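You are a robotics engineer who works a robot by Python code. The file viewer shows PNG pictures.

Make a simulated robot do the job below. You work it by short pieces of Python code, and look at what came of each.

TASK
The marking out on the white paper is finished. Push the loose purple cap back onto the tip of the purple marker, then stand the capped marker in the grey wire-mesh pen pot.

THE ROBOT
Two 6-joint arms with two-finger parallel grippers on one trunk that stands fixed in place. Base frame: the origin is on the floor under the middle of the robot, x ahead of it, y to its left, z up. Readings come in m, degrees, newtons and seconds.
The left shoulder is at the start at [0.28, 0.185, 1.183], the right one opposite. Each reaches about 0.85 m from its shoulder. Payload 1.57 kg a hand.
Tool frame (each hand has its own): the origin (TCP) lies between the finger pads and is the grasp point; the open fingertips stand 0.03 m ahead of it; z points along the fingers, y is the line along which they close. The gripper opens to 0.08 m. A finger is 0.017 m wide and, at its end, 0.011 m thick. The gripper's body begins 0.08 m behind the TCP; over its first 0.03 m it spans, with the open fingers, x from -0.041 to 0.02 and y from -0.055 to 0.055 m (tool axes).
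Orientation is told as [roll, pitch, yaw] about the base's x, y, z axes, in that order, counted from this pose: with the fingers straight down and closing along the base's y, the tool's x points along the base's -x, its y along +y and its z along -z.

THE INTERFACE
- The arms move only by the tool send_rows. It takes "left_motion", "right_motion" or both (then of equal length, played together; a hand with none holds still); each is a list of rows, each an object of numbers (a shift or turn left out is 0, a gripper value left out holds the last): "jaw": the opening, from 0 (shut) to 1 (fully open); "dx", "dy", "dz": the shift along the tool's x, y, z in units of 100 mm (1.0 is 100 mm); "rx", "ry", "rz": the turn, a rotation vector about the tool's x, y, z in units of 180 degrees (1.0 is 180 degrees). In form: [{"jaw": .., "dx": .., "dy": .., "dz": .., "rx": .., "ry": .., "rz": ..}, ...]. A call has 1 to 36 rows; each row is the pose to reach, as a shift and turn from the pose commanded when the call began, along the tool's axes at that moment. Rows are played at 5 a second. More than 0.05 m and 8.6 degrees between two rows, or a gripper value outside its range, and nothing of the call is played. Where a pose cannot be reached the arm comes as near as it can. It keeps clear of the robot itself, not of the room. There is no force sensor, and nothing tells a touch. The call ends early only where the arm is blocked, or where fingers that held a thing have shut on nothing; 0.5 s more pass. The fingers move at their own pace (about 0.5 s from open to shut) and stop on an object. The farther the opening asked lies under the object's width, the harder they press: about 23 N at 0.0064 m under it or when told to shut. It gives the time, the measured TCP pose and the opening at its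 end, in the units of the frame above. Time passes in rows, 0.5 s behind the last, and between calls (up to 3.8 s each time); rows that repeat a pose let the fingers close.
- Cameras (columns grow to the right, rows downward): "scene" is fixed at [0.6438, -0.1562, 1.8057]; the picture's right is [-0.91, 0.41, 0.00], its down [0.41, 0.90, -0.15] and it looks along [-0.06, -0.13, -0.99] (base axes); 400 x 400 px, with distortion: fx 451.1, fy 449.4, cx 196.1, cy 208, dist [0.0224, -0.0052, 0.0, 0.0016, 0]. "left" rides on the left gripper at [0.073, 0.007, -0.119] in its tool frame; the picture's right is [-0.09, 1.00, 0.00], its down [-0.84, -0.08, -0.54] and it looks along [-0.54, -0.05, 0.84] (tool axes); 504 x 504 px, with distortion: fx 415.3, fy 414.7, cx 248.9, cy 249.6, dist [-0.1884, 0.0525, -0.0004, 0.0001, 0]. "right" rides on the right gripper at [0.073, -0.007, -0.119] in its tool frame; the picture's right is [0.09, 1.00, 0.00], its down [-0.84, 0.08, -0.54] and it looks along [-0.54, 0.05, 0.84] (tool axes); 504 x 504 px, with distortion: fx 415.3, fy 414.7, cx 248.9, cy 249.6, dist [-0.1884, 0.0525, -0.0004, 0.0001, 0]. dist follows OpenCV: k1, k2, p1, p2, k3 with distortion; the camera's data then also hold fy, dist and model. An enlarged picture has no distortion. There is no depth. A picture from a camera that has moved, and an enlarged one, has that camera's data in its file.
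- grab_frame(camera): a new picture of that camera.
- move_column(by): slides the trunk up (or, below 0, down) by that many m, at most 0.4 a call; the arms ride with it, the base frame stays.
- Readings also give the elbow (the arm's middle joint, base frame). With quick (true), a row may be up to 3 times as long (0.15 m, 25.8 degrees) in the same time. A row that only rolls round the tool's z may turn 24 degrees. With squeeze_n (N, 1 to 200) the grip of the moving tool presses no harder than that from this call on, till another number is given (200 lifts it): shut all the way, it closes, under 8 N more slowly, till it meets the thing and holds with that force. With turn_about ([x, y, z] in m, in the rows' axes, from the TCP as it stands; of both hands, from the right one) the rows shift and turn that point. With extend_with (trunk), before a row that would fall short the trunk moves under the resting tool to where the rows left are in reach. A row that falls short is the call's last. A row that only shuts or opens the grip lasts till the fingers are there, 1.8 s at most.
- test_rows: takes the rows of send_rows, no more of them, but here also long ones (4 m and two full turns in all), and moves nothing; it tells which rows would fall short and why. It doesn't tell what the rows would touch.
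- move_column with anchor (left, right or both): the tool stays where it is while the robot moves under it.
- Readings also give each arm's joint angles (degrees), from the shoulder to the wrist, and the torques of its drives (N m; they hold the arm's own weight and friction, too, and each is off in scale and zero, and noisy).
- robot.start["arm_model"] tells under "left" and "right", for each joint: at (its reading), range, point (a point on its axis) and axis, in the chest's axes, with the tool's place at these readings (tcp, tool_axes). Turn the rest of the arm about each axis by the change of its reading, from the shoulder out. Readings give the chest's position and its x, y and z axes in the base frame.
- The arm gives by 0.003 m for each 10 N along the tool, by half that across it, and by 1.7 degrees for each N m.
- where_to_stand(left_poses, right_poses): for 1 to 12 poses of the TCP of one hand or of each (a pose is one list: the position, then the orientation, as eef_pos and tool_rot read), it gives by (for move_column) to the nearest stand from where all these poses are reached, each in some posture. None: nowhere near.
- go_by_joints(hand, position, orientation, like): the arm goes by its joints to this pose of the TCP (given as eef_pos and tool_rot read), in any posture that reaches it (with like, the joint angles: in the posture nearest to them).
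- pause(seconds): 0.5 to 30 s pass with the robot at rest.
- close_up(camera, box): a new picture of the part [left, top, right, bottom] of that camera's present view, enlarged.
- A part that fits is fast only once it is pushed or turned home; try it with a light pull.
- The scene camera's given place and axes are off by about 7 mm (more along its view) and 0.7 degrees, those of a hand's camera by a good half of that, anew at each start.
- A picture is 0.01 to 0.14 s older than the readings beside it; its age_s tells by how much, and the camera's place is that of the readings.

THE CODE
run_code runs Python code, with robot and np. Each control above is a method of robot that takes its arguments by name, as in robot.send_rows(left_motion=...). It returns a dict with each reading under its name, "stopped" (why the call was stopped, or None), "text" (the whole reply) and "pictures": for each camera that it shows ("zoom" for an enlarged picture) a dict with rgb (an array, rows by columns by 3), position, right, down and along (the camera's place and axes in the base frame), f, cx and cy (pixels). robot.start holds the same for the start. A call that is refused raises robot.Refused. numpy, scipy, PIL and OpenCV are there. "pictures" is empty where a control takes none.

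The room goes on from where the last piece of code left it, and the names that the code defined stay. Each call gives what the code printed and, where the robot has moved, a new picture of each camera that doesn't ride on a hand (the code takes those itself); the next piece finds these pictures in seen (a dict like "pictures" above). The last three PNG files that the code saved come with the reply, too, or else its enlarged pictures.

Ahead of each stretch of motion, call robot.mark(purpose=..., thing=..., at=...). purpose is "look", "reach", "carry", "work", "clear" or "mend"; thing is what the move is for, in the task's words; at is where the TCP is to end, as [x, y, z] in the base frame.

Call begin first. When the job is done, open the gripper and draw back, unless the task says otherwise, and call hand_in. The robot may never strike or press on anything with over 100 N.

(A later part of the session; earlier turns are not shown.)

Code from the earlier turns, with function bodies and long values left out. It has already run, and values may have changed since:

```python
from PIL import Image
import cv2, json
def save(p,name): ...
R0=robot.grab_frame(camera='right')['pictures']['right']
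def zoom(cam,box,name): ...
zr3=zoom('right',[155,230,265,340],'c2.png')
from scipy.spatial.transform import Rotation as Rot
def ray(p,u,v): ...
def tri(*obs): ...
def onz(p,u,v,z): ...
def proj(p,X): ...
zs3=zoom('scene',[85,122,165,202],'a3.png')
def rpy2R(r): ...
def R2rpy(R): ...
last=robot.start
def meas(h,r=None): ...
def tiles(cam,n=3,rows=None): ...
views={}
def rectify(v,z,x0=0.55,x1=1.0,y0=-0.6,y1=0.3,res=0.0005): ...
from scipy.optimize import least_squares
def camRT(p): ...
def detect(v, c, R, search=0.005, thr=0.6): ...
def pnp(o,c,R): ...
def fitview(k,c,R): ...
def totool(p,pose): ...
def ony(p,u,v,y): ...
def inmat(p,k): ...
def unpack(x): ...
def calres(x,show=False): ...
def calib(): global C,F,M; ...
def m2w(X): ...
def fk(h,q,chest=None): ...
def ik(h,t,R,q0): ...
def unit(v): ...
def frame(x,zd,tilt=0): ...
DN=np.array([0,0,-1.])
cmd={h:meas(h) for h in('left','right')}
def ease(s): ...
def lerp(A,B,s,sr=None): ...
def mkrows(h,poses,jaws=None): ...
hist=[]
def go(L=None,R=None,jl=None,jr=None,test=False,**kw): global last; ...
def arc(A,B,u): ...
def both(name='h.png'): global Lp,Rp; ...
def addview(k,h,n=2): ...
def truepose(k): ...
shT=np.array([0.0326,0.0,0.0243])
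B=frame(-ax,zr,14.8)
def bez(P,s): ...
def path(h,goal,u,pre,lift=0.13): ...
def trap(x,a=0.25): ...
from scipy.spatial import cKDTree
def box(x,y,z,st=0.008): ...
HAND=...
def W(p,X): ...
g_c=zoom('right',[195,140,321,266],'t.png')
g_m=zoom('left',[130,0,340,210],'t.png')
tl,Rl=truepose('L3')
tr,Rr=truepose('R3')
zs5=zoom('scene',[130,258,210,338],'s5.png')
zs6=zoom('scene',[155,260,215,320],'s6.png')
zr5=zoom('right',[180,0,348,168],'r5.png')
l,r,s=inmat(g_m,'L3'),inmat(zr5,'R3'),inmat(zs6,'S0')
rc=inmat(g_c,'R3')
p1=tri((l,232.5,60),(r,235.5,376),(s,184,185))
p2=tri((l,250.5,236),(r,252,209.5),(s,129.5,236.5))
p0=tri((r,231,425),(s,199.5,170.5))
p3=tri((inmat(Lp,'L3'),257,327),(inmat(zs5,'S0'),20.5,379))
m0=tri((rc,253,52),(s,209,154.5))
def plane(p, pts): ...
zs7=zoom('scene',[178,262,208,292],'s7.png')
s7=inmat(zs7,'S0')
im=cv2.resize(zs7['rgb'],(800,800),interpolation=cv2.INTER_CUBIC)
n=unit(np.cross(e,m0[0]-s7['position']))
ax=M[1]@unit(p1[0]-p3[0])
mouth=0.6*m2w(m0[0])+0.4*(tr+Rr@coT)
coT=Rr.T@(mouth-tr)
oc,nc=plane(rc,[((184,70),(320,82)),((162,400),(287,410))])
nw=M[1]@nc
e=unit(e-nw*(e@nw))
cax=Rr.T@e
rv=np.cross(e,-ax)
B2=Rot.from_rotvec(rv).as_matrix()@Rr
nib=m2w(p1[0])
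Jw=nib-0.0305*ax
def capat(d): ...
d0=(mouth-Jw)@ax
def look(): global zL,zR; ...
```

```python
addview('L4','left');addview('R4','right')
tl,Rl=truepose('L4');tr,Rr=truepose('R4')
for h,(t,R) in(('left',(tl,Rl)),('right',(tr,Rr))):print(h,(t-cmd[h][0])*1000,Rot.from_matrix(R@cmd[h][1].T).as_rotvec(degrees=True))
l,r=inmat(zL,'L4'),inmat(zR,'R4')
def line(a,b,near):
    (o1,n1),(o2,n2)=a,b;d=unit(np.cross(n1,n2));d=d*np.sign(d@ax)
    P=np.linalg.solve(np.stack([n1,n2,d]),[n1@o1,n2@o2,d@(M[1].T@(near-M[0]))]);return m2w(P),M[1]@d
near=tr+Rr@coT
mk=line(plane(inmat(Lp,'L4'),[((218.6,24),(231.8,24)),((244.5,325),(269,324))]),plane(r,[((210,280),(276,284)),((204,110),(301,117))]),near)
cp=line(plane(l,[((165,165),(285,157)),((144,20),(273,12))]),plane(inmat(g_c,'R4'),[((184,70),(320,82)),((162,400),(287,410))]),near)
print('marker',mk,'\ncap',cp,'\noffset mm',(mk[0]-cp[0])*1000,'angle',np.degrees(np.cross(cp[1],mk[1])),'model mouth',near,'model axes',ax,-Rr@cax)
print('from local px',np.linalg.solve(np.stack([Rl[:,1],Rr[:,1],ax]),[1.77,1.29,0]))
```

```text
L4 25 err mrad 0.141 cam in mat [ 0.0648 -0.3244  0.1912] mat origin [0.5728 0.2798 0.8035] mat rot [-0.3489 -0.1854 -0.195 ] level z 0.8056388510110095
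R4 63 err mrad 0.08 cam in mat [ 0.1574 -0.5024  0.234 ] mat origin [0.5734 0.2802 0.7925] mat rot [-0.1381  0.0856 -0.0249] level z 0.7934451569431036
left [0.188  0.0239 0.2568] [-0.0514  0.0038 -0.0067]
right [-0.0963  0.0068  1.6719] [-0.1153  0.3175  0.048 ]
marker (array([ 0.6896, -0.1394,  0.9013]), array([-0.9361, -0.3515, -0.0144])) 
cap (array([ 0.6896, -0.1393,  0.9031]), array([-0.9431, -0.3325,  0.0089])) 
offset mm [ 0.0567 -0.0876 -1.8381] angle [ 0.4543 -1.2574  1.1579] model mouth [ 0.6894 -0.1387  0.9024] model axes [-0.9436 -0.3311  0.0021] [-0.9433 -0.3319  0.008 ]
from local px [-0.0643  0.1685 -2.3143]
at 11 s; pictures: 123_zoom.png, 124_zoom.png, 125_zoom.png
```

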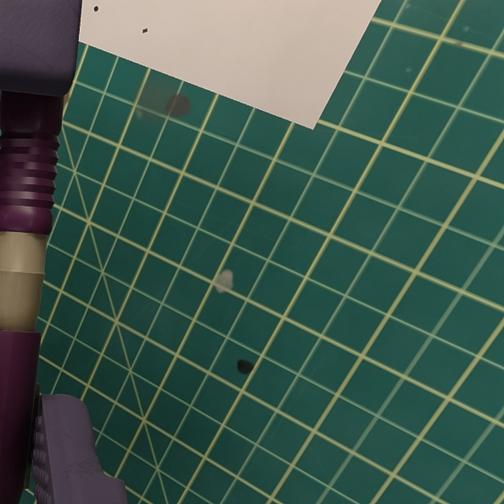

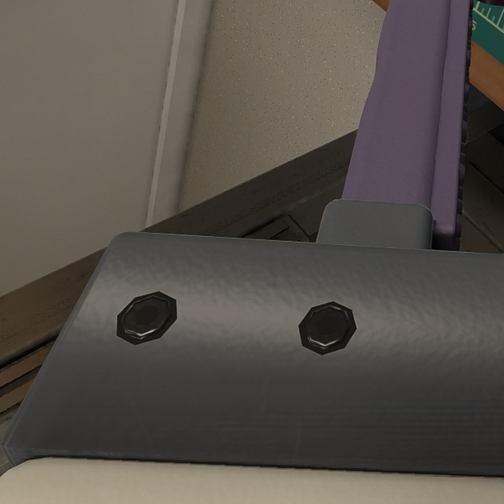

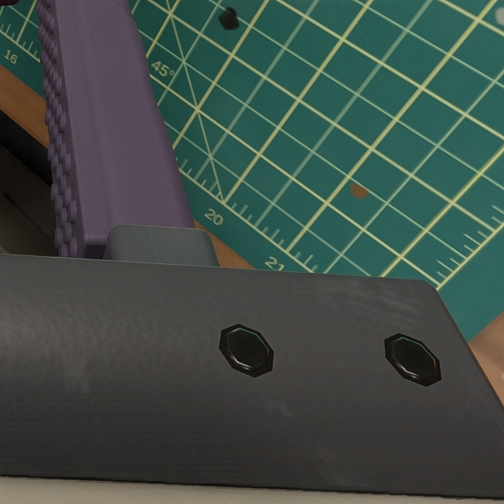

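```python
cmd['left']=(tl,Rl);cmd['right']=(tr,Rr)
goal=tr-0.007*ax+np.array([0,0,-0.002])
robot.mark(purpose='work',thing='push the purple cap onto the tip of the purple marker',at=goal.tolist())
go(R=[(tr-0.003*ax+np.array([0,0,-0.0017]),Rr),(goal,Rr)])
look()
```

```text
clock: 12.3
left_eef_pos: [0.7358, -0.1036, 0.9186]
left_tool_rot: [-45.2, 0.0, 19.8]
left_width: 0.0113
left_joint angles: [-19.0, 55.8, 0.0, 104.2, 107.4, 35.6, -62.5]
left_joint torques: [0.13, -16.17, 0.04, -3.05, 0.1, 0.66, 0.03]
left_elbow: [0.5563, 0.0895, 1.3387]
right_eef_pos: [0.6734, -0.1607, 0.9174]
right_tool_rot: [-39.0, 10.7, -170.2]
right_width: 0.0141
right_joint angles: [17.4, 52.1, 0.0, 110.1, 58.6, 47.3, 97.0]
right_joint torques: [0.5, -12.21, -0.18, -4.12, 0.23, 0.4, -0.01]
right_elbow: [0.5454, -0.2687, 1.3586]
right joints allow a turn about the tool's z of: [70.0, -270.0]
trunk travel left (down, up): [-0.778, 0.212]
chest position: [0.2796, 0.0005, 1.1827]
chest axes: [[1.0, 0.0, -0.0001], [0.0, 1.0, 0.0], [0.0001, 0.0, 1.0]]
left meas-cmd mm [0.9 0.4 0.1] deg [ 0.08 -0.14  0.1 ]
right meas-cmd mm [ 0.4 -0.1 -1.9] deg [-0.04  0.08  0.16]
at 12 s; pictures: scene, t.png
```

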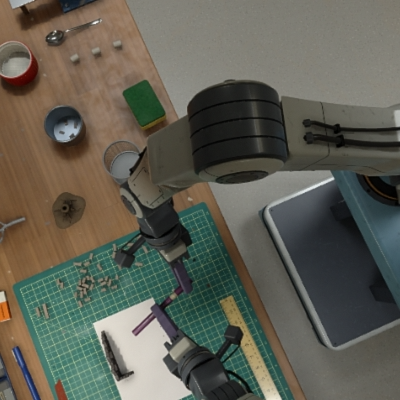

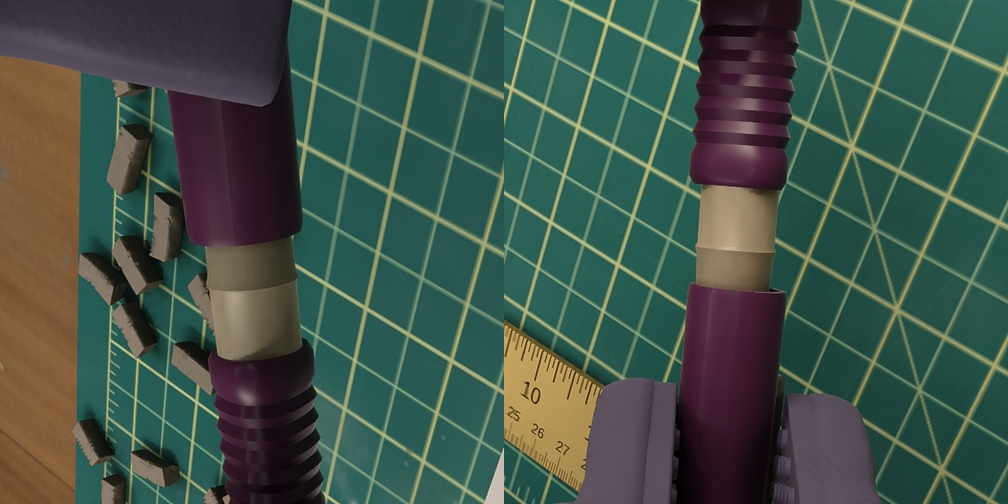

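```python
fix=np.linalg.solve(np.stack([Rl[:,1],Rr[:,1],ax]),[0.00055,-0.00055,0]);print(fix)
t0=cmd['right'][0]+fix;seat=t0-0.014*ax
robot.mark(purpose='work',thing='push the purple cap onto the tip of the purple marker',at=(seat-0.005*ax).tolist())
go(R=[(seat+d*ax,Rr) for d in(0.012,0.008,0.004,0.001,-0.0015,-0.0035,-0.005)])
both();look()
```

```text
[-0.0002  0.0007 -0.    ]
clock: 14.0
left_eef_pos: [0.7372, -0.1019, 0.918]
left_tool_rot: [-45.0, -0.2, 20.1]
left_width: 0.0113
left_joint angles: [-18.8, 55.8, 0.0, 104.0, 107.6, 35.3, -62.6]
left_joint torques: [-3.95, -16.65, 0.07, -1.48, -0.57, 2.04, 0.04]
left_elbow: [0.5561, 0.0922, 1.3395]
right_eef_pos: [0.6885, -0.154, 0.9194]
right_tool_rot: [-39.0, 10.6, -170.0]
right_width: 0.0141
right_joint angles: [15.8, 53.0, 0.0, 106.9, 57.7, 48.1, 100.1]
right_joint torques: [-1.48, -13.05, -0.31, -7.59, 1.11, 0.28, 0.07]
right_elbow: [0.5528, -0.2646, 1.3521]
right joints allow a turn about the tool's z of: [70.0, -270.0]
trunk travel left (down, up): [-0.778, 0.212]
chest position: [0.2796, 0.0006, 1.1827]
chest axes: [[1.0, 0.0, -0.0001], [0.0, 1.0, 0.0], [0.0001, 0.0, 1.0]]
left meas-cmd mm [ 2.3  2.1 -0.5] deg [ 0.34 -0.26  0.4 ]
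right meas-cmd mm [-2.2 -0.4  0.2] deg [-0.06  0.18  0.36]
at 14 s; pictures: scene, h.png, t.png
```

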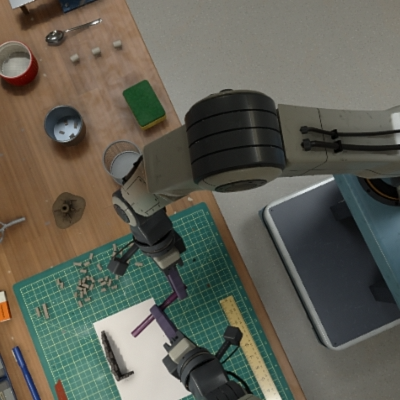

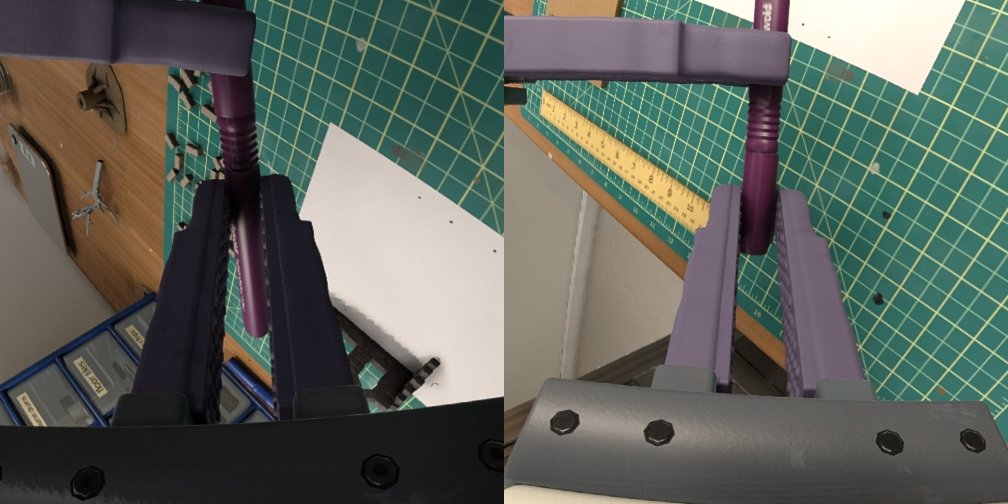

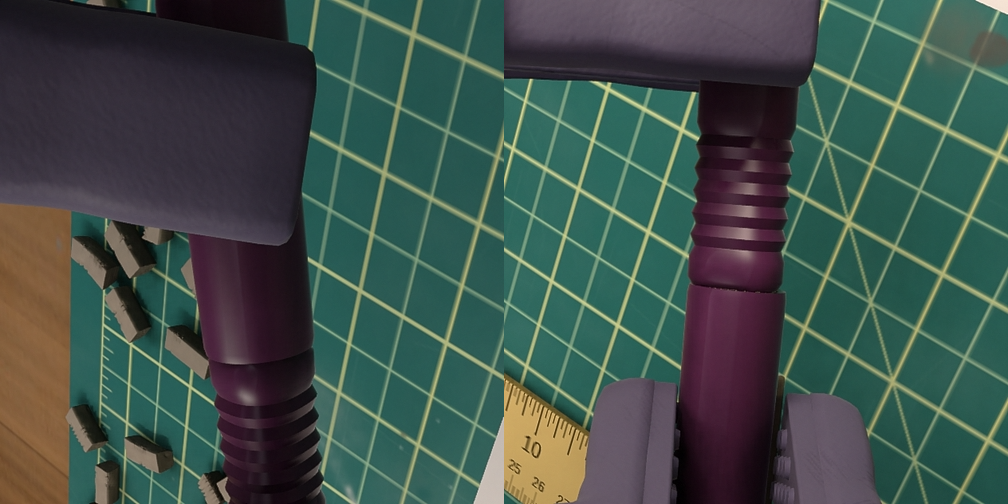

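```python
def force(h,r,ref):
    q=np.array(r[h+'_joint angles']);pt=shT if h=='left' else coT
    def P(q): t,R,_=fk(h,q);return t+R@pt
    Jm=np.stack([(P(q+np.eye(7)[i]*0.01)-P(q))/np.radians(0.01) for i in range(7)])
    d=np.array(r[h+'_joint torques'])-np.mean([x[h+'_joint torques'] for x in ref],0)
    w=np.array([1,1,0,1,4,4,4.]);Fv=np.linalg.lstsq(Jm*w[:,None],d*w,rcond=None)[0]
    return Fv.round(1),round(float(Fv@ax),1)
ref=hist[-4:-1]
print('press',force('left',last,ref),force('right',last,ref))
robot.mark(purpose='work',thing='light pull on the purple cap to check that it holds',at=(seat+0.002*ax).tolist())
go(R=[(seat+d*ax,Rr) for d in(-0.0025,0,0.002)])
print('pull',force('left',last,ref),force('right',last,ref))
look()
```

```text
press (array([-6.4, -3.9,  2.5]), 7.4) (array([ 6.2,  3. , -1.3]), -6.9)
clock: 15.0
left_eef_pos: [0.7358, -0.1046, 0.9181]
left_tool_rot: [-45.2, 0.2, 19.6]
left_width: 0.0113
left_joint angles: [-19.0, 55.8, 0.0, 104.1, 107.1, 35.6, -62.1]
left_joint torques: [0.08, -16.11, -0.12, -3.25, 0.0, 0.85, 0.05]
left_elbow: [0.5552, 0.0901, 1.3392]
right_eef_pos: [0.6852, -0.1561, 0.9182]
right_tool_rot: [-39.0, 10.9, -170.2]
right_width: 0.0141
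right_joint angles: [16.3, 52.7, 0.0, 107.8, 58.3, 47.8, 98.9]
right_joint torques: [1.14, -12.81, -0.36, -3.88, 0.42, 0.36, -0.01]
right_elbow: [0.5542, -0.2633, 1.3538]
right joints allow a turn about the tool's z of: [70.0, -270.0]
trunk travel left (down, up): [-0.778, 0.212]
chest position: [0.2796, 0.0005, 1.1827]
chest axes: [[1.0, 0.0, -0.0001], [0.0, 1.0, 0.0001], [0.0001, -0.0001, 1.0]]
left meas-cmd mm [ 0.9 -0.6 -0.4] deg [ 0.01  0.05 -0.1 ]
right meas-cmd mm [ 1.1 -0.2 -1.1] deg [-0.01 -0.12  0.16]
pull (array([-0.8, -0.3,  0.5]), 0.8) (array([ 0.7, -1.6,  1.1]), -0.1)
at 15 s; pictures: scene, t.png
```

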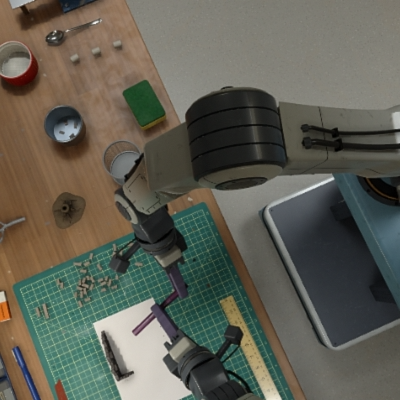

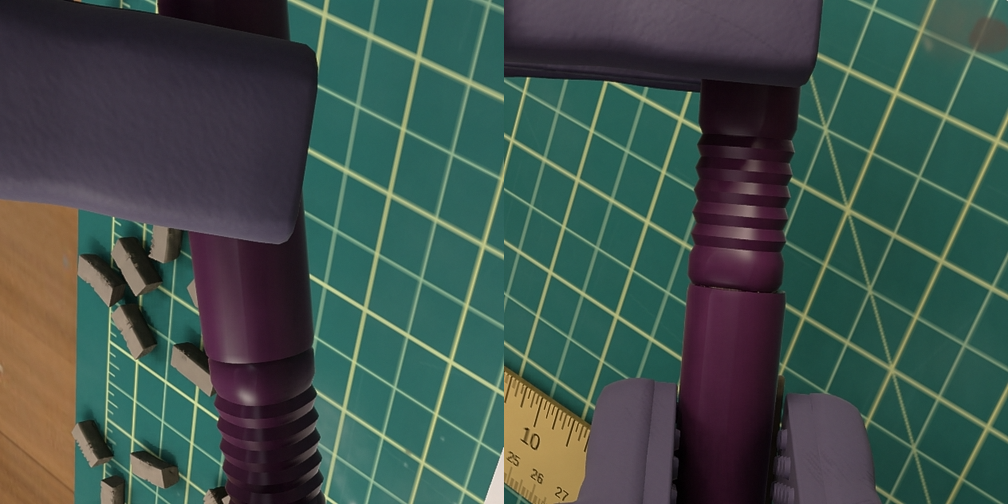

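```python
robot.mark(purpose='work',thing='light pull on the purple cap to check that it holds',at=(seat+0.0042*ax).tolist())
go(R=[(seat+0.0042*ax,Rr)])
print('pull',force('left',last,ref),force('right',last,ref))
look()
```

```text
clock: 15.6
left_eef_pos: [0.7333, -0.1038, 0.9173]
left_tool_rot: [-45.0, 0.2, 19.6]
left_width: 0.0113
left_joint angles: [-19.0, 55.7, 0.0, 104.3, 107.2, 35.6, -62.1]
left_joint torques: [1.75, -18.03, -0.03, -4.28, 0.78, 0.21, 0.07]
left_elbow: [0.5552, 0.0901, 1.3392]
right_eef_pos: [0.6843, -0.1554, 0.9188]
right_tool_rot: [-39.1, 11.2, -170.3]
right_width: 0.0141
right_joint angles: [16.4, 52.7, 0.0, 108.4, 58.9, 47.5, 97.9]
right_joint torques: [1.21, -12.25, -0.23, -1.58, -0.15, 0.5, 0.01]
right_elbow: [0.5506, -0.2661, 1.3571]
right joints allow a turn about the tool's z of: [70.0, -270.0]
trunk travel left (down, up): [-0.778, 0.212]
chest position: [0.2796, 0.0006, 1.1827]
chest axes: [[1.0, 0.0, -0.0001], [0.0, 1.0, 0.0], [0.0001, 0.0, 1.0]]
left meas-cmd mm [-1.6  0.2 -1.2] deg [ 0.2   0.12 -0.1 ]
right meas-cmd mm [ 2.3  1.2 -0.5] deg [ 0.14 -0.4   0.07]
pull (array([4. , 1.5, 0.8]), -4.3) (array([-2.8, -2.4,  1. ]), 3.4)
at 16 s; pictures: scene, t.png
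```

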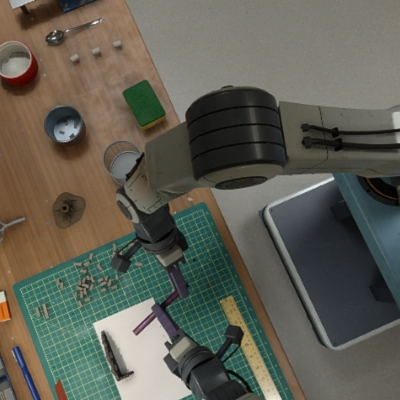

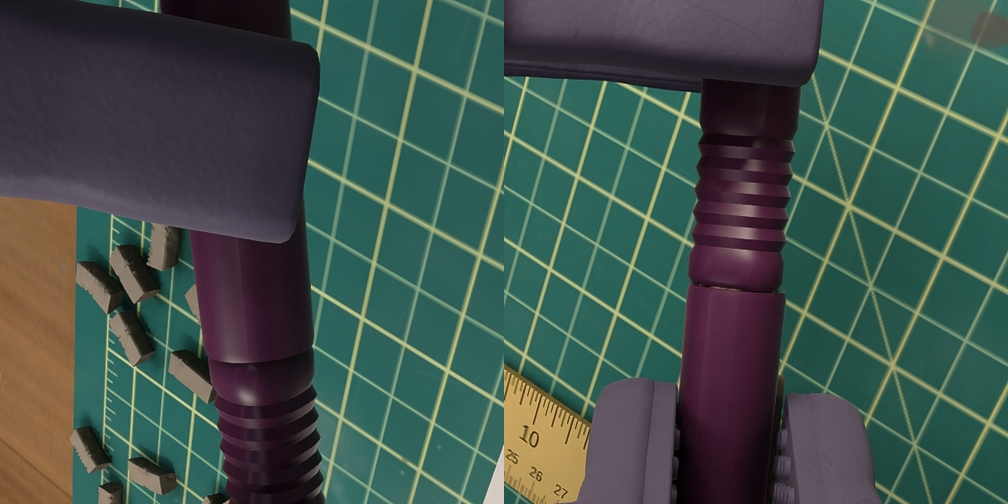

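```python
b,c=inmat(zs3,'S0'),inmat(zr3,'R0')
def fitc(obs):
    def f(x): return [np.linalg.norm(onz(p,u,v,x[2])[:2]-x[:2])-x[3] for p,pts in obs for u,v in pts]
    s=least_squares(f,[0.113,-0.708,0.05,0.04],x_scale=0.001);return s.x,np.abs(s.fun).max()
def draw(p,circles,k=2.4):
    im=cv2.resize(p['rgb'],(1000,1000),interpolation=cv2.INTER_CUBIC);k=1000/p['rgb'].shape[0]
    im=np.clip(im*1.4,0,255).astype(np.uint8)
    for (x,y,z,r),col in circles:
        for a in np.arange(0,6.28,0.15):
            u=(proj(p,[x+r*np.cos(a),y+r*np.sin(a),z])+0.5)*k-0.5;cv2.circle(im,(int(round(u[0])),int(round(u[1]))),2,col,-1)
    return im
cs=[((0.1129,-0.7083,0.0915,0.0380),(255,0,0)),((0.1129,-0.7083,0.0,0.0375),(255,255,0)),((0.1129,-0.7083,-0.003,0.0405),(0,255,0))]
Image.fromarray(np.hstack([draw(b,cs),draw(c,cs)])).save('pot.png')
print('table spots',tri((b,42,320),(c,263,347)))
s0,r0=inmat(robot.start['pictures']['scene'],'S0'),inmat(R0,'R0')
for z in(0.45,0.8,0.95):print('wood frame',z,onz(R0,90,90,z),onz(R0,0,135,z))
# table height from the white paint spot in the two rectified views
def fromrect(k,px,py):
    c0,Rn=camRT(views[k]['tiles'][0]);d=Rn.T@(np.array([0.55+py*0.00075,-0.6+px*0.00075,0.808])-c0)
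    return dict(position=views[k]['c'],right=views[k]['R'][:,0],down=views[k]['R'][:,1],along=views[k]['R'][:,2],f=1,cx=0,cy=0),d[0]/d[2],d[1]/d[2]
print(tri(fromrect('S0',380,50),fromrect('R0',384.5,52)),tri(fromrect('S0',169,31),fromrect('R0',179.5,35)))
```

```text
table spots (array([ 0.202 , -0.7056, -0.0015]), [0.28, 0.28])
wood frame 0.45 [ 0.5182 -0.7202  0.45  ] [ 0.6264 -0.9465  0.45  ]
wood frame 0.8 [ 0.4402 -0.5938  0.8   ] [ 0.505  -0.7295  0.8   ]
wood frame 0.95 [ 0.4067 -0.5396  0.95  ] [ 0.453  -0.6365  0.95  ]
(array([ 0.0154, -0.5913, -0.0028]), [0.08, 0.08]) (array([ 0.0029, -0.7492, -0.0033]), [0.06, 0.06])
at 16 s; pictures: pot.png
```

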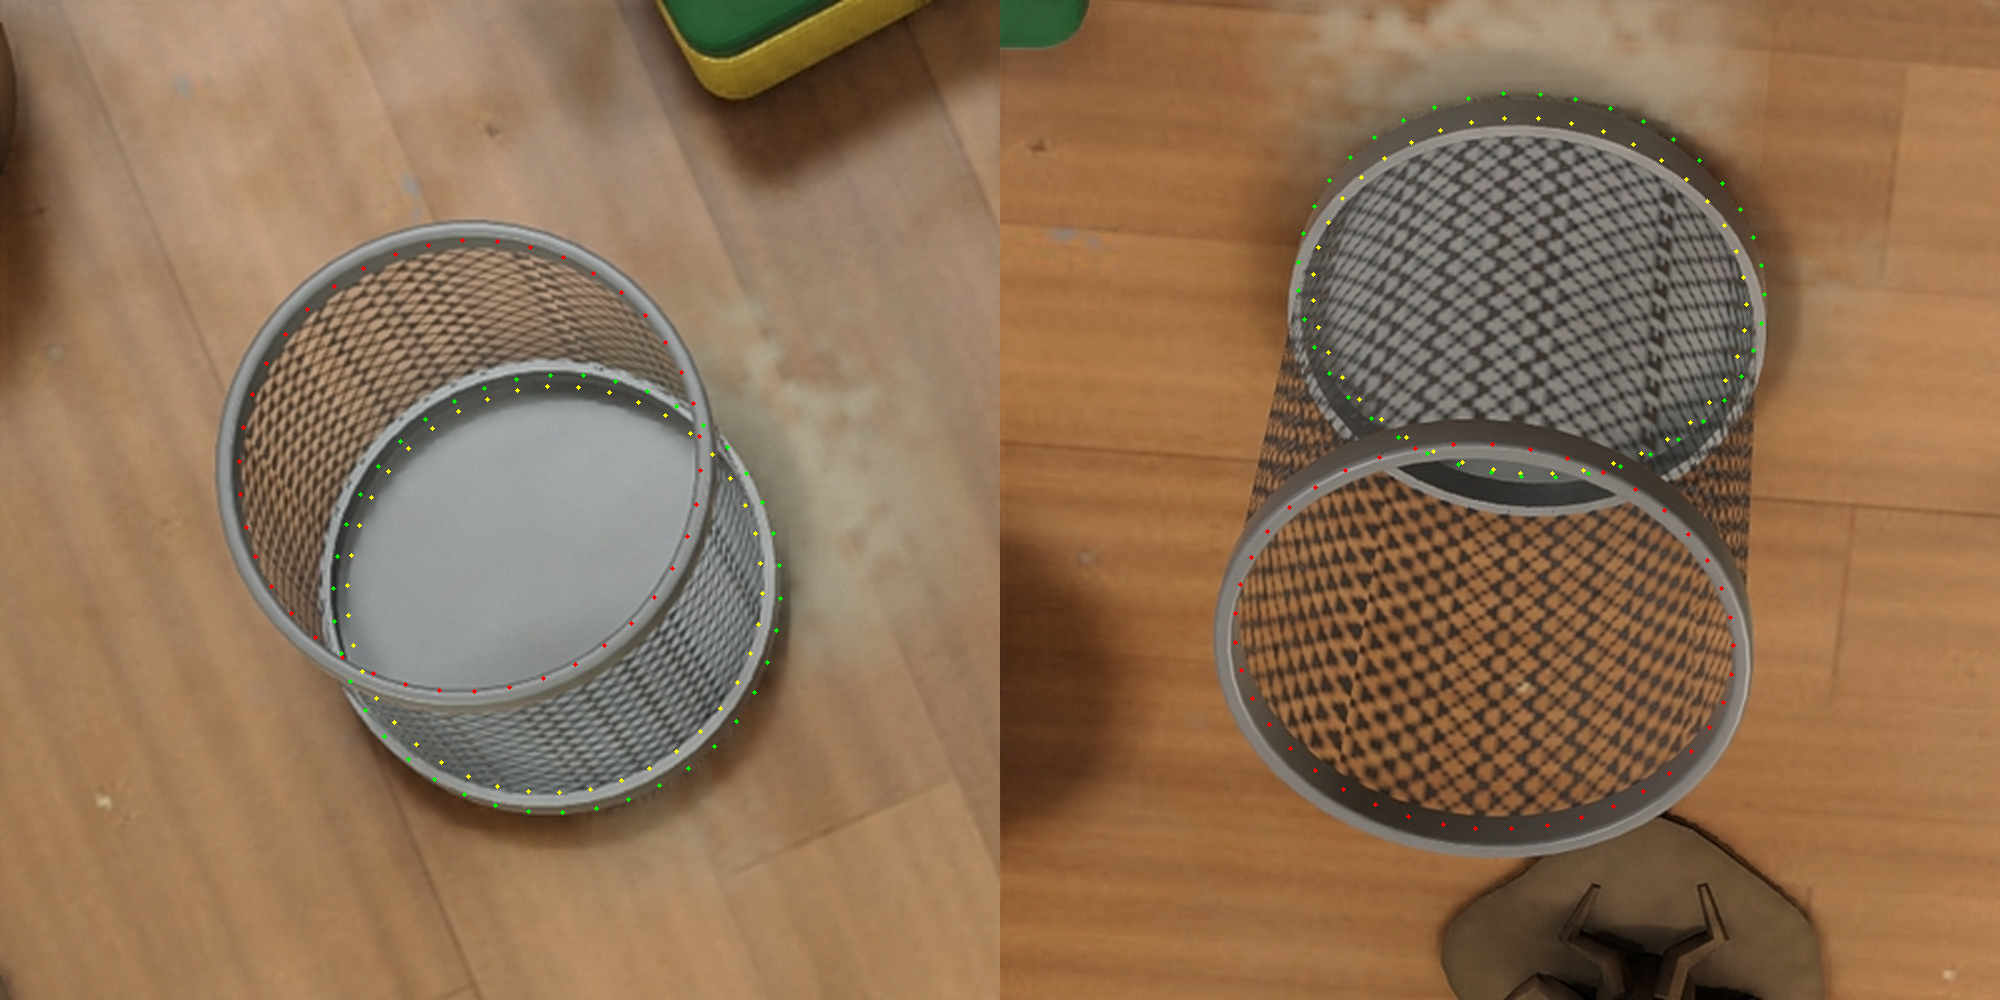

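```python
potC=m2w(np.array([0.1130,-0.7082,0.0]));print(potC)
buttT=coT+0.0975*cax
zdT=unit(np.array([0,0,1.])-cax*cax[2]);OT=np.stack([cax,np.cross(zdT,cax),zdT],1)
def placeR(az,lean):
    h=np.array([np.cos(np.radians(az)),np.sin(np.radians(az)),0]);l=np.radians(lean)
    d=DN*np.cos(l)-h*np.sin(l);return frame(d,h)@OT.T,h,d
start=(seat+0.0022*ax,Rr)
for az in(-30,0,20,35,50,65,80):
    Rp_,h,d=placeR(az,17);butt=potC+[0,0,0.115];goal=(butt-Rp_@buttT,Rp_)
    q=np.array(last['right_joint angles']);Q=[q];E=0
    for s in np.linspace(0,1,16)[1:]:
        q,e=ik('right',*lerp(start,goal,s),q);Q.append(q);E=max(E,e)
    q2,e2=ik('right',goal[0]-[0,0,0.113],Rp_,q);pts=fk('right',q2)[2]
    print(az,'turn',round(np.degrees(Rot.from_matrix(Rp_@Rr.T).magnitude())),q.round(),round(E),'max step',np.abs(np.diff(Q,axis=0)).max(0).round(),'down',q2.round(),round(e2),'wrist',pts[5].round(2))
```

```text
[ 0.6896 -0.4301  0.8033]
-30 turn 164 [  25.   31.    0.  135. -164.   43.  172.] 22 max step [ 4.  3.  0.  4. 29.  8. 19.] down [  24.   53.    0.  129. -164.   58.  172.] 29 wrist [ 0.56 -0.31  1.06]
0 turn 173 [ 42.  36.   0. 135. 146.  55. 172.] 42 max step [ 5.  3.  0.  4. 14.  5.  8.] down [ 45.  56.   0. 126. 141.  61. 172.] 21 wrist [ 0.51 -0.41  1.04]
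20 turn 157 [ 49.  40.   0. 130. 122.  59. 172.] 58 max step [ 4.  2.  0.  5. 11.  5.  8.] down [ 50.  58.   0. 119. 118.  59. 172.] 35 wrist [ 0.5  -0.45  1.04]
35 turn 145 [ 52.  43.   0. 124. 106.  61. 172.] 73 max step [4. 2. 0. 4. 9. 5. 8.] down [ 52.  59.   0. 114. 104.  59. 172.] 50 wrist [ 0.51 -0.48  1.04]
50 turn 134 [ 54.  45.   0. 118.  91.  63. 172.] 87 max step [3. 2. 0. 4. 7. 4. 9.] down [ 53.  61.   0. 108.  90.  60. 172.] 66 wrist [ 0.52 -0.5   1.03]
65 turn 123 [ 55.  48.   0. 110.  77.  67. 172.] 101 max step [ 3.  2.  0.  4.  6.  4. 10.] down [ 53.  62.   0. 101.  76.  63. 172.] 81 wrist [ 0.53 -0.53  1.04]
80 turn 113 [ 54.  51.   0.  99.  61.  74. 172.] 111 max step [ 3.  1.  0.  4.  5.  4. 10.] down [ 53.  64.   0.  92.  61.  68. 172.] 93 wrist [ 0.56 -0.55  1.04]
at 16 s; pictures: none, as the robot has not moved
```

```python
q0,_=ik('right',*start,last['right_joint angles'])
for az in(-45,-30,-15,0,15):
    Rp_,h,d=placeR(az,17);goal=(potC+[0,0,0.115]-Rp_@buttT,Rp_)
    q,e=ik('right',*goal,[31,31,0,135,0,-45,0]);q2,e2=ik('right',goal[0]-[0,0,0.113],Rp_,q);print(az,q.round(),round(e),q2.round(),round(e2))
Rp_,hP,dP=placeR(-20,17);above=(potC+[0,0,0.12]-Rp_@buttT,Rp_)
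qa,_=ik('right',*above,[31,31,0,135,0,-45,0])
MKR=coT+np.arange(-0.04,0.0976,0.0025)[:,None]*cax
POT=np.array([potC+[0.041*np.cos(a),0.041*np.sin(a),z] for a in np.arange(0,6.28,0.1) for z in np.linspace(0,0.094,20)]);TP=cKDTree(POT)
N=16;PR=[];
for i in range(N):
    u=(i+1)/N;s=np.array([trap(u),trap(u/0.9),0,trap(u),trap(u),trap(u),trap(u)]);q=q0+(qa-q0)*s;p=fk('right',q)[:2];PR.append(p)
    pv=PR[-2] if i else start
    print(q.round(),p[0].round(3),'step',round(np.degrees(Rot.from_matrix(p[1]@pv[1].T).magnitude()),1),'butt',W(p,buttT).round(3),'pot',round(TP.query(W(p,MKR))[0].min(),3),round(TP.query(W(p,HAND))[0].min(),3),'low',W(p,HAND)[:,2].min().round(3))
```

```text
-45 [ 23.  33.   0. 134.  27. -46.  -6.] 0 [ 23.  54.   0. 128.  22. -61.   2.] 0
-30 [ 31.  32.   0. 136.  -2. -46.   1.] 0 [ 31.  54.   0. 130.  -1. -62.   1.] 0
-15 [ 40.  33.   0. 133. -30. -46.   9.] 0 [ 40.  54.   0. 128. -24. -60.  -0.] 0
0 [ 46.  35.   0. 128. -57. -47.  18.] 0 [ 46.  55.   0. 122. -48. -56.   3.] 0
15 [ 51.  38.   0. 119. -81. -51.  28.] 0 [ 51.  57.   0. 114. -71. -55.  11.] 0
[ 17.  52.   0. 108.  57.  47.  98.] [ 0.682 -0.161  0.918] step 1.8 butt [ 0.797 -0.102  0.898] pot 0.24 0.125 low 0.881
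[ 17.  52.   0. 109.  55.  44.  95.] [ 0.679 -0.175  0.914] step 5.3 butt [ 0.79  -0.112  0.895] pot 0.224 0.116 low 0.877
[ 18.  50.   0. 111.  51.  39.  90.] [ 0.673 -0.199  0.908] step 8.9 butt [ 0.779 -0.127  0.891] pot 0.197 0.102 low 0.872
[ 20.  48.   0. 112.  45.  32.  84.] [ 0.667 -0.234  0.904] step 12.6 butt [ 0.763 -0.15   0.884] pot 0.158 0.085 low 0.869
[ 22.  46.   0. 115.  38.  25.  76.] [ 0.661 -0.273  0.903] step 14.5 butt [ 0.744 -0.177  0.877] pot 0.115 0.075 low 0.87
[ 23.  44.   0. 117.  32.  17.  68.] [ 0.659 -0.311  0.907] step 14.6 butt [ 0.726 -0.205  0.871] pot 0.073 0.057 low 0.875
[ 25.  42.   0. 119.  25.   9.  60.] [ 0.661 -0.346  0.916] step 14.7 butt [ 0.709 -0.236  0.867] pot 0.035 0.029 low 0.882
[ 27.  40.   0. 121.  19.   1.  53.] [ 0.664 -0.377  0.929] step 14.8 butt [ 0.695 -0.268  0.865] pot 0.012 0.006 low 0.894
[ 29.  38.   0. 124.  12.  -6.  45.] [ 0.671 -0.403  0.947] step 14.8 butt [ 0.685 -0.301  0.867] pot 0.015 0.014 low 0.911
[ 30.  36.   0. 126.   6. -14.  37.] [ 0.678 -0.423  0.968] step 14.8 butt [ 0.679 -0.335  0.873] pot 0.014 0.043 low 0.932
[ 32.  35.   0. 128.  -1. -22.  30.] [ 0.687 -0.437  0.992] step 14.7 butt [ 0.678 -0.366  0.883] pot 0.008 0.064 low 0.958
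[ 34.  33.   0. 130.  -8. -29.  22.] [ 0.694 -0.443  1.015] step 14.3 butt [ 0.679 -0.394  0.896] pot 0.004 0.087 low 0.984
[ 35.  32.   0. 132. -13. -36.  15.] [ 0.699 -0.443  1.034] step 12.2 butt [ 0.683 -0.414  0.908] pot 0.026 0.108 low 1.005
[ 36.  31.   0. 134. -17. -41.  10.] [ 0.702 -0.439  1.045] step 8.4 butt [ 0.687 -0.424  0.918] pot 0.04 0.122 low 1.017
[ 37.  31.   0. 134. -20. -44.   7.] [ 0.703 -0.436  1.051] step 4.9 butt [ 0.689 -0.429  0.922] pot 0.047 0.129 low 1.019
[ 37.  31.   0. 135. -21. -45.   6.] [ 0.703 -0.435  1.052] step 1.6 butt [ 0.69  -0.43   0.923] pot 0.049 0.131 low 1.02
at 16 s; pictures: none, as the robot has not moved
```

```python
from scipy.interpolate import PchipInterpolator
b0=W(start,buttT);hover=(potC+[0,0,0.02]-Rp_@buttT,Rp_)
NR=26;N=34
zf=PchipInterpolator([-1,0,11,20,26,31,34,35],[b0[2],b0[2],0.935,0.955,0.9233,0.848,0.8233,0.8233])
PR=[];q=q0.copy();Qs=[]
for i in range(1,N+1):
    s=trap(i/NR,0.14);bt_=b0+(potC-b0)*trap(i/NR,0.3);bt_[2]=zf(i)
    if i<NR:
        q=q.copy();q[4:]=(q0+(qa-q0)*s)[4:]
        def f(x):
            qq=q.copy();qq[[0,1,3]]=x;return (W(fk('right',qq)[:2],buttT)-bt_)*1000
        q[[0,1,3]]=least_squares(f,q[[0,1,3]]).x;p=fk('right',q)[:2]
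    else:
        p=(bt_-Rp_@buttT,Rp_);q,_=ik('right',*p,q)
    pv=PR[-1] if PR else start;PR.append(p)
    print(i,q.round(),p[0].round(3),'step',round(np.degrees(Rot.from_matrix(p[1]@pv[1].T).magnitude()),1),round(np.linalg.norm(p[0]-pv[0]),3),'butt',W(p,buttT).round(3),'pot',round(TP.query(W(p,MKR))[0].min(),3),round(TP.query(W(p,HAND))[0].min(),3),'low',W(p,HAND)[:,2].min().round(3))
backL=(tl-0.12*Rl[:,2],Rl)
cw=backL[0]+Rl@C['left'][0];Rw=Rl@C['left'][1];pp=dict(Lp,position=cw,right=Rw[:,0],down=Rw[:,1],along=Rw[:,2]);print('pot in left view',proj(pp,potC),proj(pp,potC+[0,0,0.13]))
go(R=PR,test=True)
```

```text
1 [ 16.  52.   0. 108.  58.  47.  98.] [ 0.684 -0.158  0.919] step 1.2 0.002 butt [ 0.798 -0.101  0.9  ] pot 0.242 0.126 low 0.883
2 [ 17.  51.   0. 108.  56.  46.  97.] [ 0.684 -0.165  0.919] step 3.7 0.007 butt [ 0.797 -0.104  0.902] pot 0.234 0.123 low 0.883
3 [ 17.  50.   0. 109.  54.  43.  94.] [ 0.686 -0.177  0.92 ] step 6.1 0.012 butt [ 0.795 -0.11   0.904] pot 0.219 0.117 low 0.883
4 [ 17.  48.   0. 110.  50.  39.  90.] [ 0.688 -0.194  0.922] step 8.5 0.017 butt [ 0.793 -0.118  0.908] pot 0.2 0.113 low 0.886
5 [ 17.  46.   0. 110.  47.  35.  86.] [ 0.692 -0.213  0.926] step 8.9 0.019 butt [ 0.789 -0.129  0.912] pot 0.177 0.11 low 0.89
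6 [ 17.  44.   0. 112.  43.  30.  82.] [ 0.694 -0.233  0.932] step 8.7 0.021 butt [ 0.785 -0.141  0.916] pot 0.154 0.11 low 0.898
7 [ 18.  42.   0. 113.  40.  26.  78.] [ 0.697 -0.254  0.94 ] step 8.6 0.023 butt [ 0.78  -0.157  0.92 ] pot 0.13 0.116 low 0.907
8 [ 19.  40.   0. 114.  36.  22.  73.] [ 0.699 -0.276  0.949] step 8.4 0.024 butt [ 0.774 -0.174  0.924] pot 0.107 0.104 low 0.917
9 [ 20.  38.   0. 116.  33.  18.  69.] [ 0.701 -0.298  0.959] step 8.4 0.024 butt [ 0.768 -0.192  0.928] pot 0.088 0.087 low 0.926
10 [ 21.  36.   0. 117.  29.  14.  65.] [ 0.703 -0.319  0.971] step 8.4 0.023 butt [ 0.762 -0.21   0.932] pot 0.077 0.077 low 0.936
11 [ 22.  34.   0. 119.  26.  10.  61.] [ 0.705 -0.338  0.983] step 8.3 0.022 butt [ 0.756 -0.228  0.935] pot 0.075 0.069 low 0.948
12 [ 23.  32.   0. 120.  22.   6.  57.] [ 0.707 -0.355  0.995] step 8.3 0.021 butt [ 0.75  -0.247  0.938] pot 0.081 0.068 low 0.959
13 [ 24.  30.   0. 121.  19.   1.  53.] [ 0.709 -0.37   1.007] step 8.2 0.02 butt [ 0.744 -0.265  0.941] pot 0.089 0.077 low 0.971
14 [ 25.  29.   0. 123.  15.  -3.  49.] [ 0.71  -0.384  1.02 ] step 8.1 0.019 butt [ 0.738 -0.283  0.944] pot 0.094 0.087 low 0.984
15 [ 25.  28.   0. 124.  12.  -7.  44.] [ 0.711 -0.396  1.032] step 8.0 0.017 butt [ 0.732 -0.301  0.947] pot 0.094 0.099 low 0.996
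16 [ 26.  26.   0. 126.   8. -11.  40.] [ 0.711 -0.406  1.044] step 7.8 0.016 butt [ 0.726 -0.319  0.949] pot 0.088 0.112 low 1.008
17 [ 28.  26.   0. 127.   5. -15.  36.] [ 0.711 -0.416  1.055] step 7.6 0.014 butt [ 0.72  -0.337  0.952] pot 0.078 0.124 low 1.02
18 [ 29.  25.   0. 129.   1. -19.  32.] [ 0.71  -0.424  1.063] step 7.4 0.012 butt [ 0.714 -0.356  0.953] pot 0.068 0.134 low 1.03
19 [ 30.  24.   0. 130.  -2. -23.  28.] [ 0.708 -0.431  1.071] step 7.2 0.01 butt [ 0.708 -0.373  0.955] pot 0.06 0.142 low 1.038
20 [ 32.  24.   0. 132.  -6. -28.  24.] [ 0.707 -0.435  1.076] step 7.1 0.007 butt [ 0.703 -0.388  0.955] pot 0.058 0.148 low 1.045
21 [ 33.  25.   0. 133. -10. -32.  20.] [ 0.705 -0.436  1.078] step 6.9 0.003 butt [ 0.699 -0.401  0.954] pot 0.057 0.152 low 1.05
22 [ 34.  26.   0. 134. -13. -36.  15.] [ 0.705 -0.436  1.077] step 6.6 0.001 butt [ 0.696 -0.411  0.95 ] pot 0.057 0.153 low 1.047
23 [ 35.  27.   0. 135. -16. -40.  12.] [ 0.704 -0.434  1.073] step 6.0 0.004 butt [ 0.693 -0.42   0.945] pot 0.056 0.151 low 1.04
24 [ 36.  28.   0. 135. -19. -43.   9.] [ 0.703 -0.434  1.067] step 4.1 0.006 butt [ 0.691 -0.425  0.939] pot 0.055 0.146 low 1.034
25 [ 37.  30.   0. 135. -20. -44.   7.] [ 0.702 -0.434  1.06 ] step 2.2 0.007 butt [ 0.69  -0.429  0.931] pot 0.052 0.139 low 1.026
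26 [ 37.  31.   0. 135. -21. -45.   6.] [ 0.703 -0.435  1.052] step 0.8 0.008 butt [ 0.69  -0.43   0.923] pot 0.049 0.131 low 1.02
27 [ 37.  33.   0. 135. -20. -47.   5.] [ 0.703 -0.435  1.041] step 0.0 0.011 butt [ 0.69  -0.43   0.912] pot 0.044 0.12 low 1.008
28 [ 37.  37.   0. 134. -19. -49.   4.] [ 0.703 -0.435  1.025] step 0.0 0.016 butt [ 0.69  -0.43   0.896] pot 0.039 0.104 low 0.992
29 [ 37.  40.   0. 134. -19. -52.   3.] [ 0.703 -0.435  1.007] step 0.0 0.018 butt [ 0.69  -0.43   0.878] pot 0.034 0.086 low 0.974
30 [ 37.  43.   0. 133. -18. -55.   2.] [ 0.703 -0.435  0.99 ] step 0.0 0.017 butt [ 0.69  -0.43   0.861] pot 0.029 0.069 low 0.958
31 [ 37.  46.   0. 132. -18. -56.   1.] [ 0.703 -0.435  0.977] step 0.0 0.013 butt [ 0.69  -0.43   0.848] pot 0.025 0.056 low 0.944
32 [ 37.  48.   0. 131. -17. -58.   1.] [ 0.703 -0.435  0.966] step 0.0 0.011 butt [ 0.69  -0.43   0.837] pot 0.022 0.045 low 0.933
33 [ 37.  50.   0. 131. -17. -59.   0.] [ 0.703 -0.435  0.956] step 0.0 0.01 butt [ 0.69  -0.43   0.827] pot 0.019 0.035 low 0.924
34 [ 37.  51.   0. 130. -17. -59.   0.] [ 0.703 -0.435  0.952] step 0.0 0.004 butt [ 0.69  -0.43   0.823] pot 0.018 0.031 low 0.92
pot in left view [120.9313 -62.7212] [ -0.2821 -58.089 ]
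Traceback (most recent call last):
  File "code29", line 20, in <module>
    go(R=PR,test=True)
    ~~^^^^^^^^^^^^^^^^
  File "code9", line 25, in go
    if R is not None:a['right_motion']=mkrows('right',R,jr)
                                       ~~~~~~^^^^^^^^^^^^^^
  File "code9", line 15, in mkrows
    assert st<0.0499 and sr<8.55,(h,i,st,sr)
           ^^^^^^^^^^^^^^^^^^^^^
AssertionError: ('right', 4, np.float64(0.019463877625800645), np.float64(8.882756186471813))
at 16 s; pictures: none, as the robot has not moved
```

```python
robot.mark(purpose='clear',thing='left hand lets go of the capped marker',at=backL[0].tolist())
L=[cmd['left']]*2+[lerp(cmd['left'],backL,ease((i+1)/7)) for i in range(7)]
go(L,[start]*9,[0.5]*9)
both();look()
NR=28;N=36
zf=PchipInterpolator([-1,0,12,21,28,32,36,37],[b0[2],b0[2],0.932,0.950,0.908,0.853,0.8213,0.8213])
qa,_=ik('right',np.r_[potC[:2],0.908]-Rp_@buttT,Rp_,qa)
PR=[];q=q0.copy()
for i in range(1,N+1):
    s=trap(i/NR,0.14);bt_=b0+(potC-b0)*trap(i/(NR-1),0.3);bt_[2]=zf(i)
    if i<NR:
        q=q.copy();q[4:]=(q0+(qa-q0)*s)[4:]
        def f(x):
            qq=q.copy();qq[[0,1,3]]=x;return (W(fk('right',qq)[:2],buttT)-bt_)*1000
        q[[0,1,3]]=least_squares(f,q[[0,1,3]]).x;p=fk('right',q)[:2]
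    else: p=(bt_-Rp_@buttT,Rp_)
    PR.append(p)
print([round(TP.query(W(p,MKR))[0].min()*1000) for p in PR])
go(R=PR,test=True)
```

```text
clock: 17.8
left_eef_pos: [0.7051, -0.023, 1.001]
left_tool_rot: [-45.2, 0.2, 19.8]
left_width: 0.0402
left_joint angles: [-8.8, 38.7, 0.0, 119.1, 94.2, 38.7, -57.6]
left_joint torques: [0.53, -14.08, -0.09, -3.13, 0.16, 0.66, 0.08]
left_elbow: [0.5123, 0.1492, 1.4181]
right_eef_pos: [0.6854, -0.1552, 0.9172]
right_tool_rot: [-39.0, 11.0, -170.3]
right_width: 0.0141
right_joint angles: [16.3, 52.8, 0.0, 108.0, 58.6, 47.7, 98.5]
right_joint torques: [-0.1, -13.32, -0.17, -3.12, 0.24, 0.56, -0.05]
right_elbow: [0.5507, -0.2645, 1.3531]
left joints allow a turn about the tool's z of: [110.0, -230.0]
right joints allow a turn about the tool's z of: [70.0, -270.0]
trunk travel left (down, up): [-0.778, 0.212]
chest position: [0.2796, 0.0006, 1.1827]
chest axes: [[1.0, -0.0001, -0.0001], [0.0001, 1.0, 0.0], [0.0001, 0.0, 1.0]]
left meas-cmd mm [-1.3  0.7 -2. ] deg [0.01 0.05 0.1 ]
right meas-cmd mm [ 1.5  0.8 -2.1] deg [ 0.01 -0.22  0.06]
[242, 235, 223, 205, 184, 162, 139, 116, 95, 78, 70, 70, 77, 83, 86, 85, 80, 71, 60, 54, 53, 53, 53, 53, 51, 49, 45, 42, 39, 35, 30, 26, 23, 20, 18, 17]
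every row is in reach
at 18 s; pictures: scene, h.png, t.png
```

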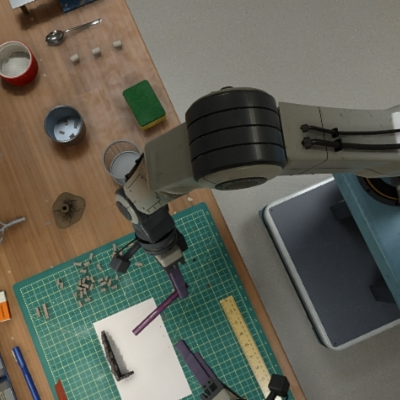

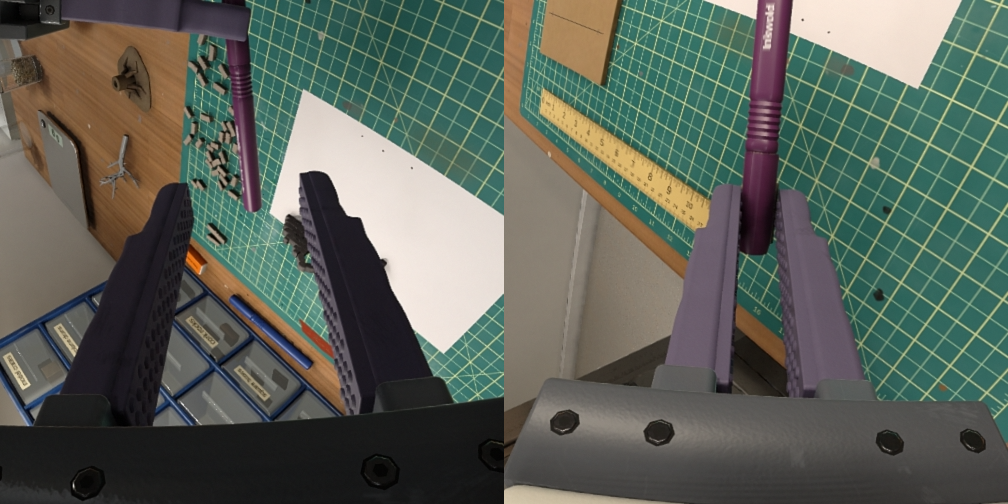

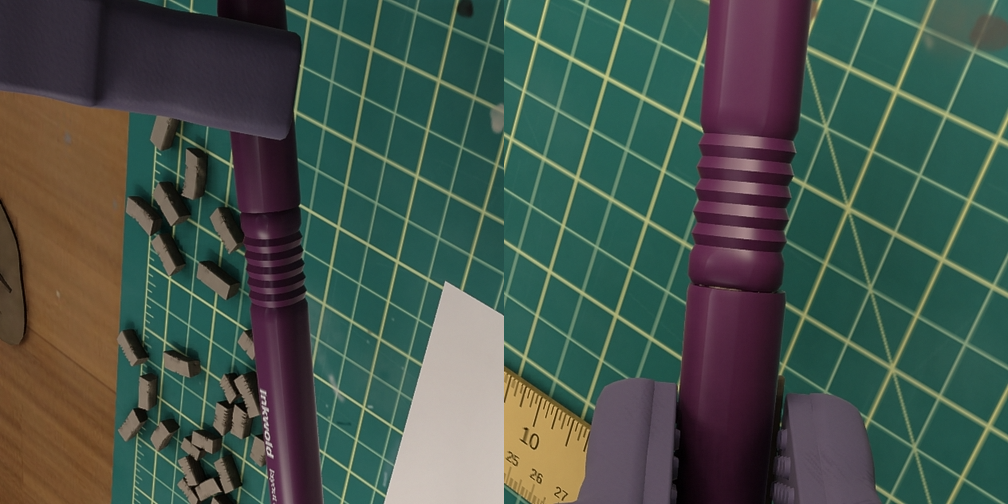

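```python
addview('L5','left');addview('R5','right')
tr5,Rr5=truepose('R5')
zb=zoom('left',[210,160,294,244],'t.png');zsb=zoom('scene',[115,305,165,355],'t.png')
Xb=M[1].T@(tr5+Rr5@buttT-M[0]);print(proj(inmat(zb,'L5'),Xb),proj(inmat(zsb,'S0'),Xb),(tr5-cmd['right'][0])*1000)
im=np.zeros((504,904,3),np.uint8);im[:,:504]=zb['rgb'];im[:400,504:]=zsb['rgb']
for u in(proj(inmat(zb,'L5'),Xb),proj(inmat(zsb,'S0'),Xb)+[504,0]):cv2.circle(im,tuple(int(round(x)) for x in u),2,(0,255,0),-1)
Image.fromarray(im).save('t.png')
```

```text
L5 63 err mrad 0.091 cam in mat [ 0.0346 -0.2443  0.2748] mat origin [0.5715 0.2797 0.8057] mat rot [-0.2619 -0.0864 -0.252 ] level z 0.8068434184651445
R5 70 err mrad 0.083 cam in mat [ 0.1753 -0.4955  0.2308] mat origin [0.5738 0.2785 0.7937] mat rot [-0.1499  0.0313  0.091 ] level z 0.7948815465558036
[262.4989 284.5545] [160.3761 224.4867] [ 0.7357 -0.1149 -1.2581]
at 18 s; pictures: t.png
```

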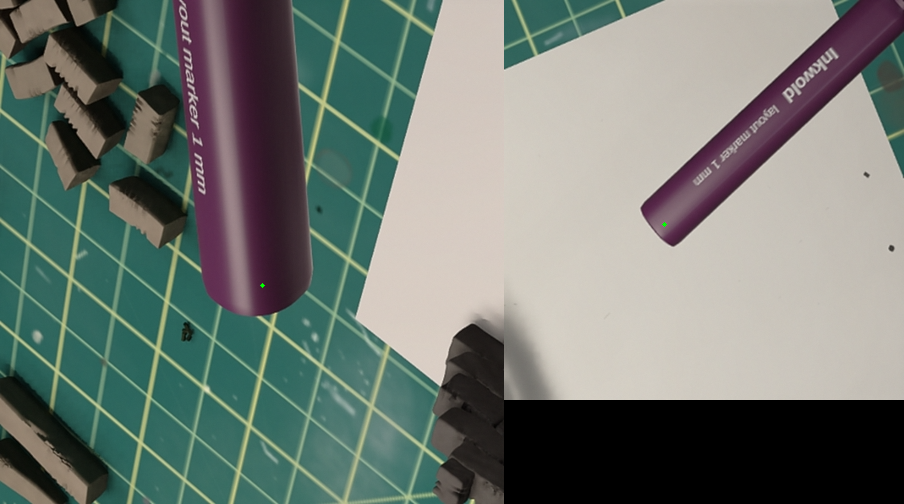

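```python
robot.mark(purpose='carry',thing='capped marker into the grey wire-mesh pen pot',at=PR[-1][0].tolist())
go(R=PR)
both()
zs8=zoom('scene',[80,115,170,205],'s8.png')
```

```text
clock: 25.6
left_eef_pos: [0.7051, -0.0232, 1.0008]
left_tool_rot: [-45.2, 0.3, 19.8]
left_width: 0.0402
left_joint angles: [-8.8, 38.7, 0.0, 119.1, 94.1, 38.7, -57.5]
left_joint torques: [0.18, -13.81, -0.01, -3.36, 0.22, 0.58, 0.02]
left_elbow: [0.5123, 0.1492, 1.4181]
right_eef_pos: [0.7057, -0.4328, 0.9477]
right_tool_rot: [1.1, -58.2, -21.3]
right_width: 0.0141
right_joint angles: [36.8, 51.6, 0.0, 130.2, -16.6, -60.0, 0.1]
right_joint torques: [0.08, -11.63, -0.18, -2.47, 0.02, -0.66, -0.04]
right_elbow: [0.5026, -0.3511, 1.3611]
right joints allow a turn about the tool's z of: [170.0, -170.0]
trunk travel left (down, up): [-0.778, 0.212]
chest position: [0.2796, 0.0005, 1.1827]
chest axes: [[1.0, 0.0, -0.0001], [0.0, 1.0, 0.0], [0.0001, 0.0, 1.0]]
left meas-cmd mm [-1.3  0.5 -2.2] deg [-0.02  0.15  0.1 ]
right meas-cmd mm [ 2.6  1.8 -2.4] deg [ 0.04 -0.05 -0.04]
at 26 s; pictures: scene, h.png, s8.png
```

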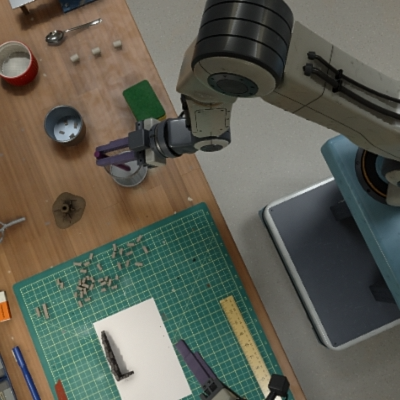

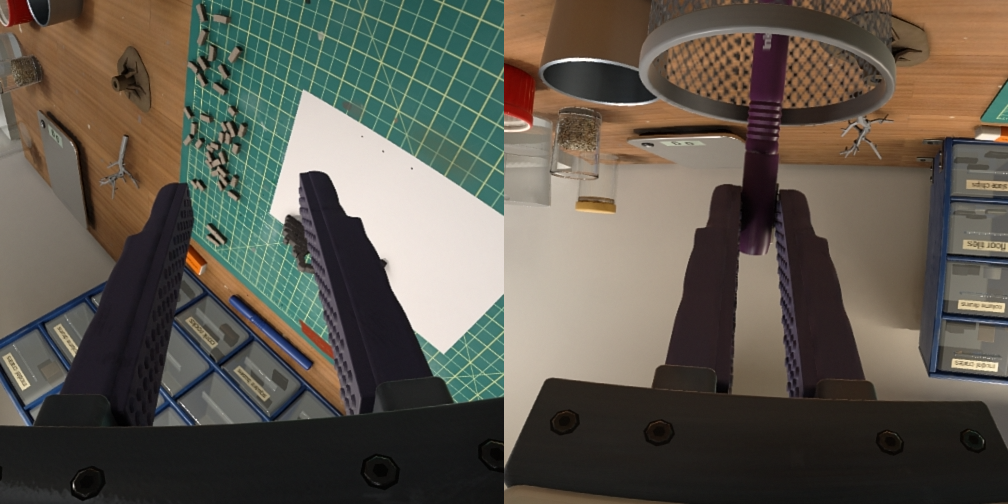

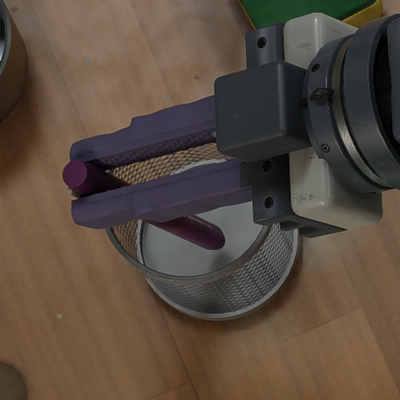

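```python
t,R=meas('right');cw=t+R@C['right'][0];Rw=R@C['right'][1]
zr9=zoom('right',[125,0,405,280],'t.png')
pp=dict(zr9,position=cw,right=Rw[:,0],down=Rw[:,1],along=Rw[:,2])
im=draw(pp,[((potC[0],potC[1],potC[2]+0.094,0.0397),(255,0,0))])
im2=draw(inmat(zr3,'R0'),[((0.1130,-0.7082,0.094,0.0397),(255,0,0))])
Image.fromarray(np.hstack([im,im2])).save('t.png')
buttT=coT+0.0985*cax
bw=t+R@buttT;print('butt',bw,'low edge above floor',bw[2]-0.0055*np.sin(np.radians(17))-potC[2],proj(inmat(zs8,'S0'),M[1].T@(bw-M[0])))
```

```text
butt [ 0.6921 -0.4281  0.8179] low edge above floor 0.01301471451525904 [211.461  239.2562]
at 26 s; pictures: t.png
```

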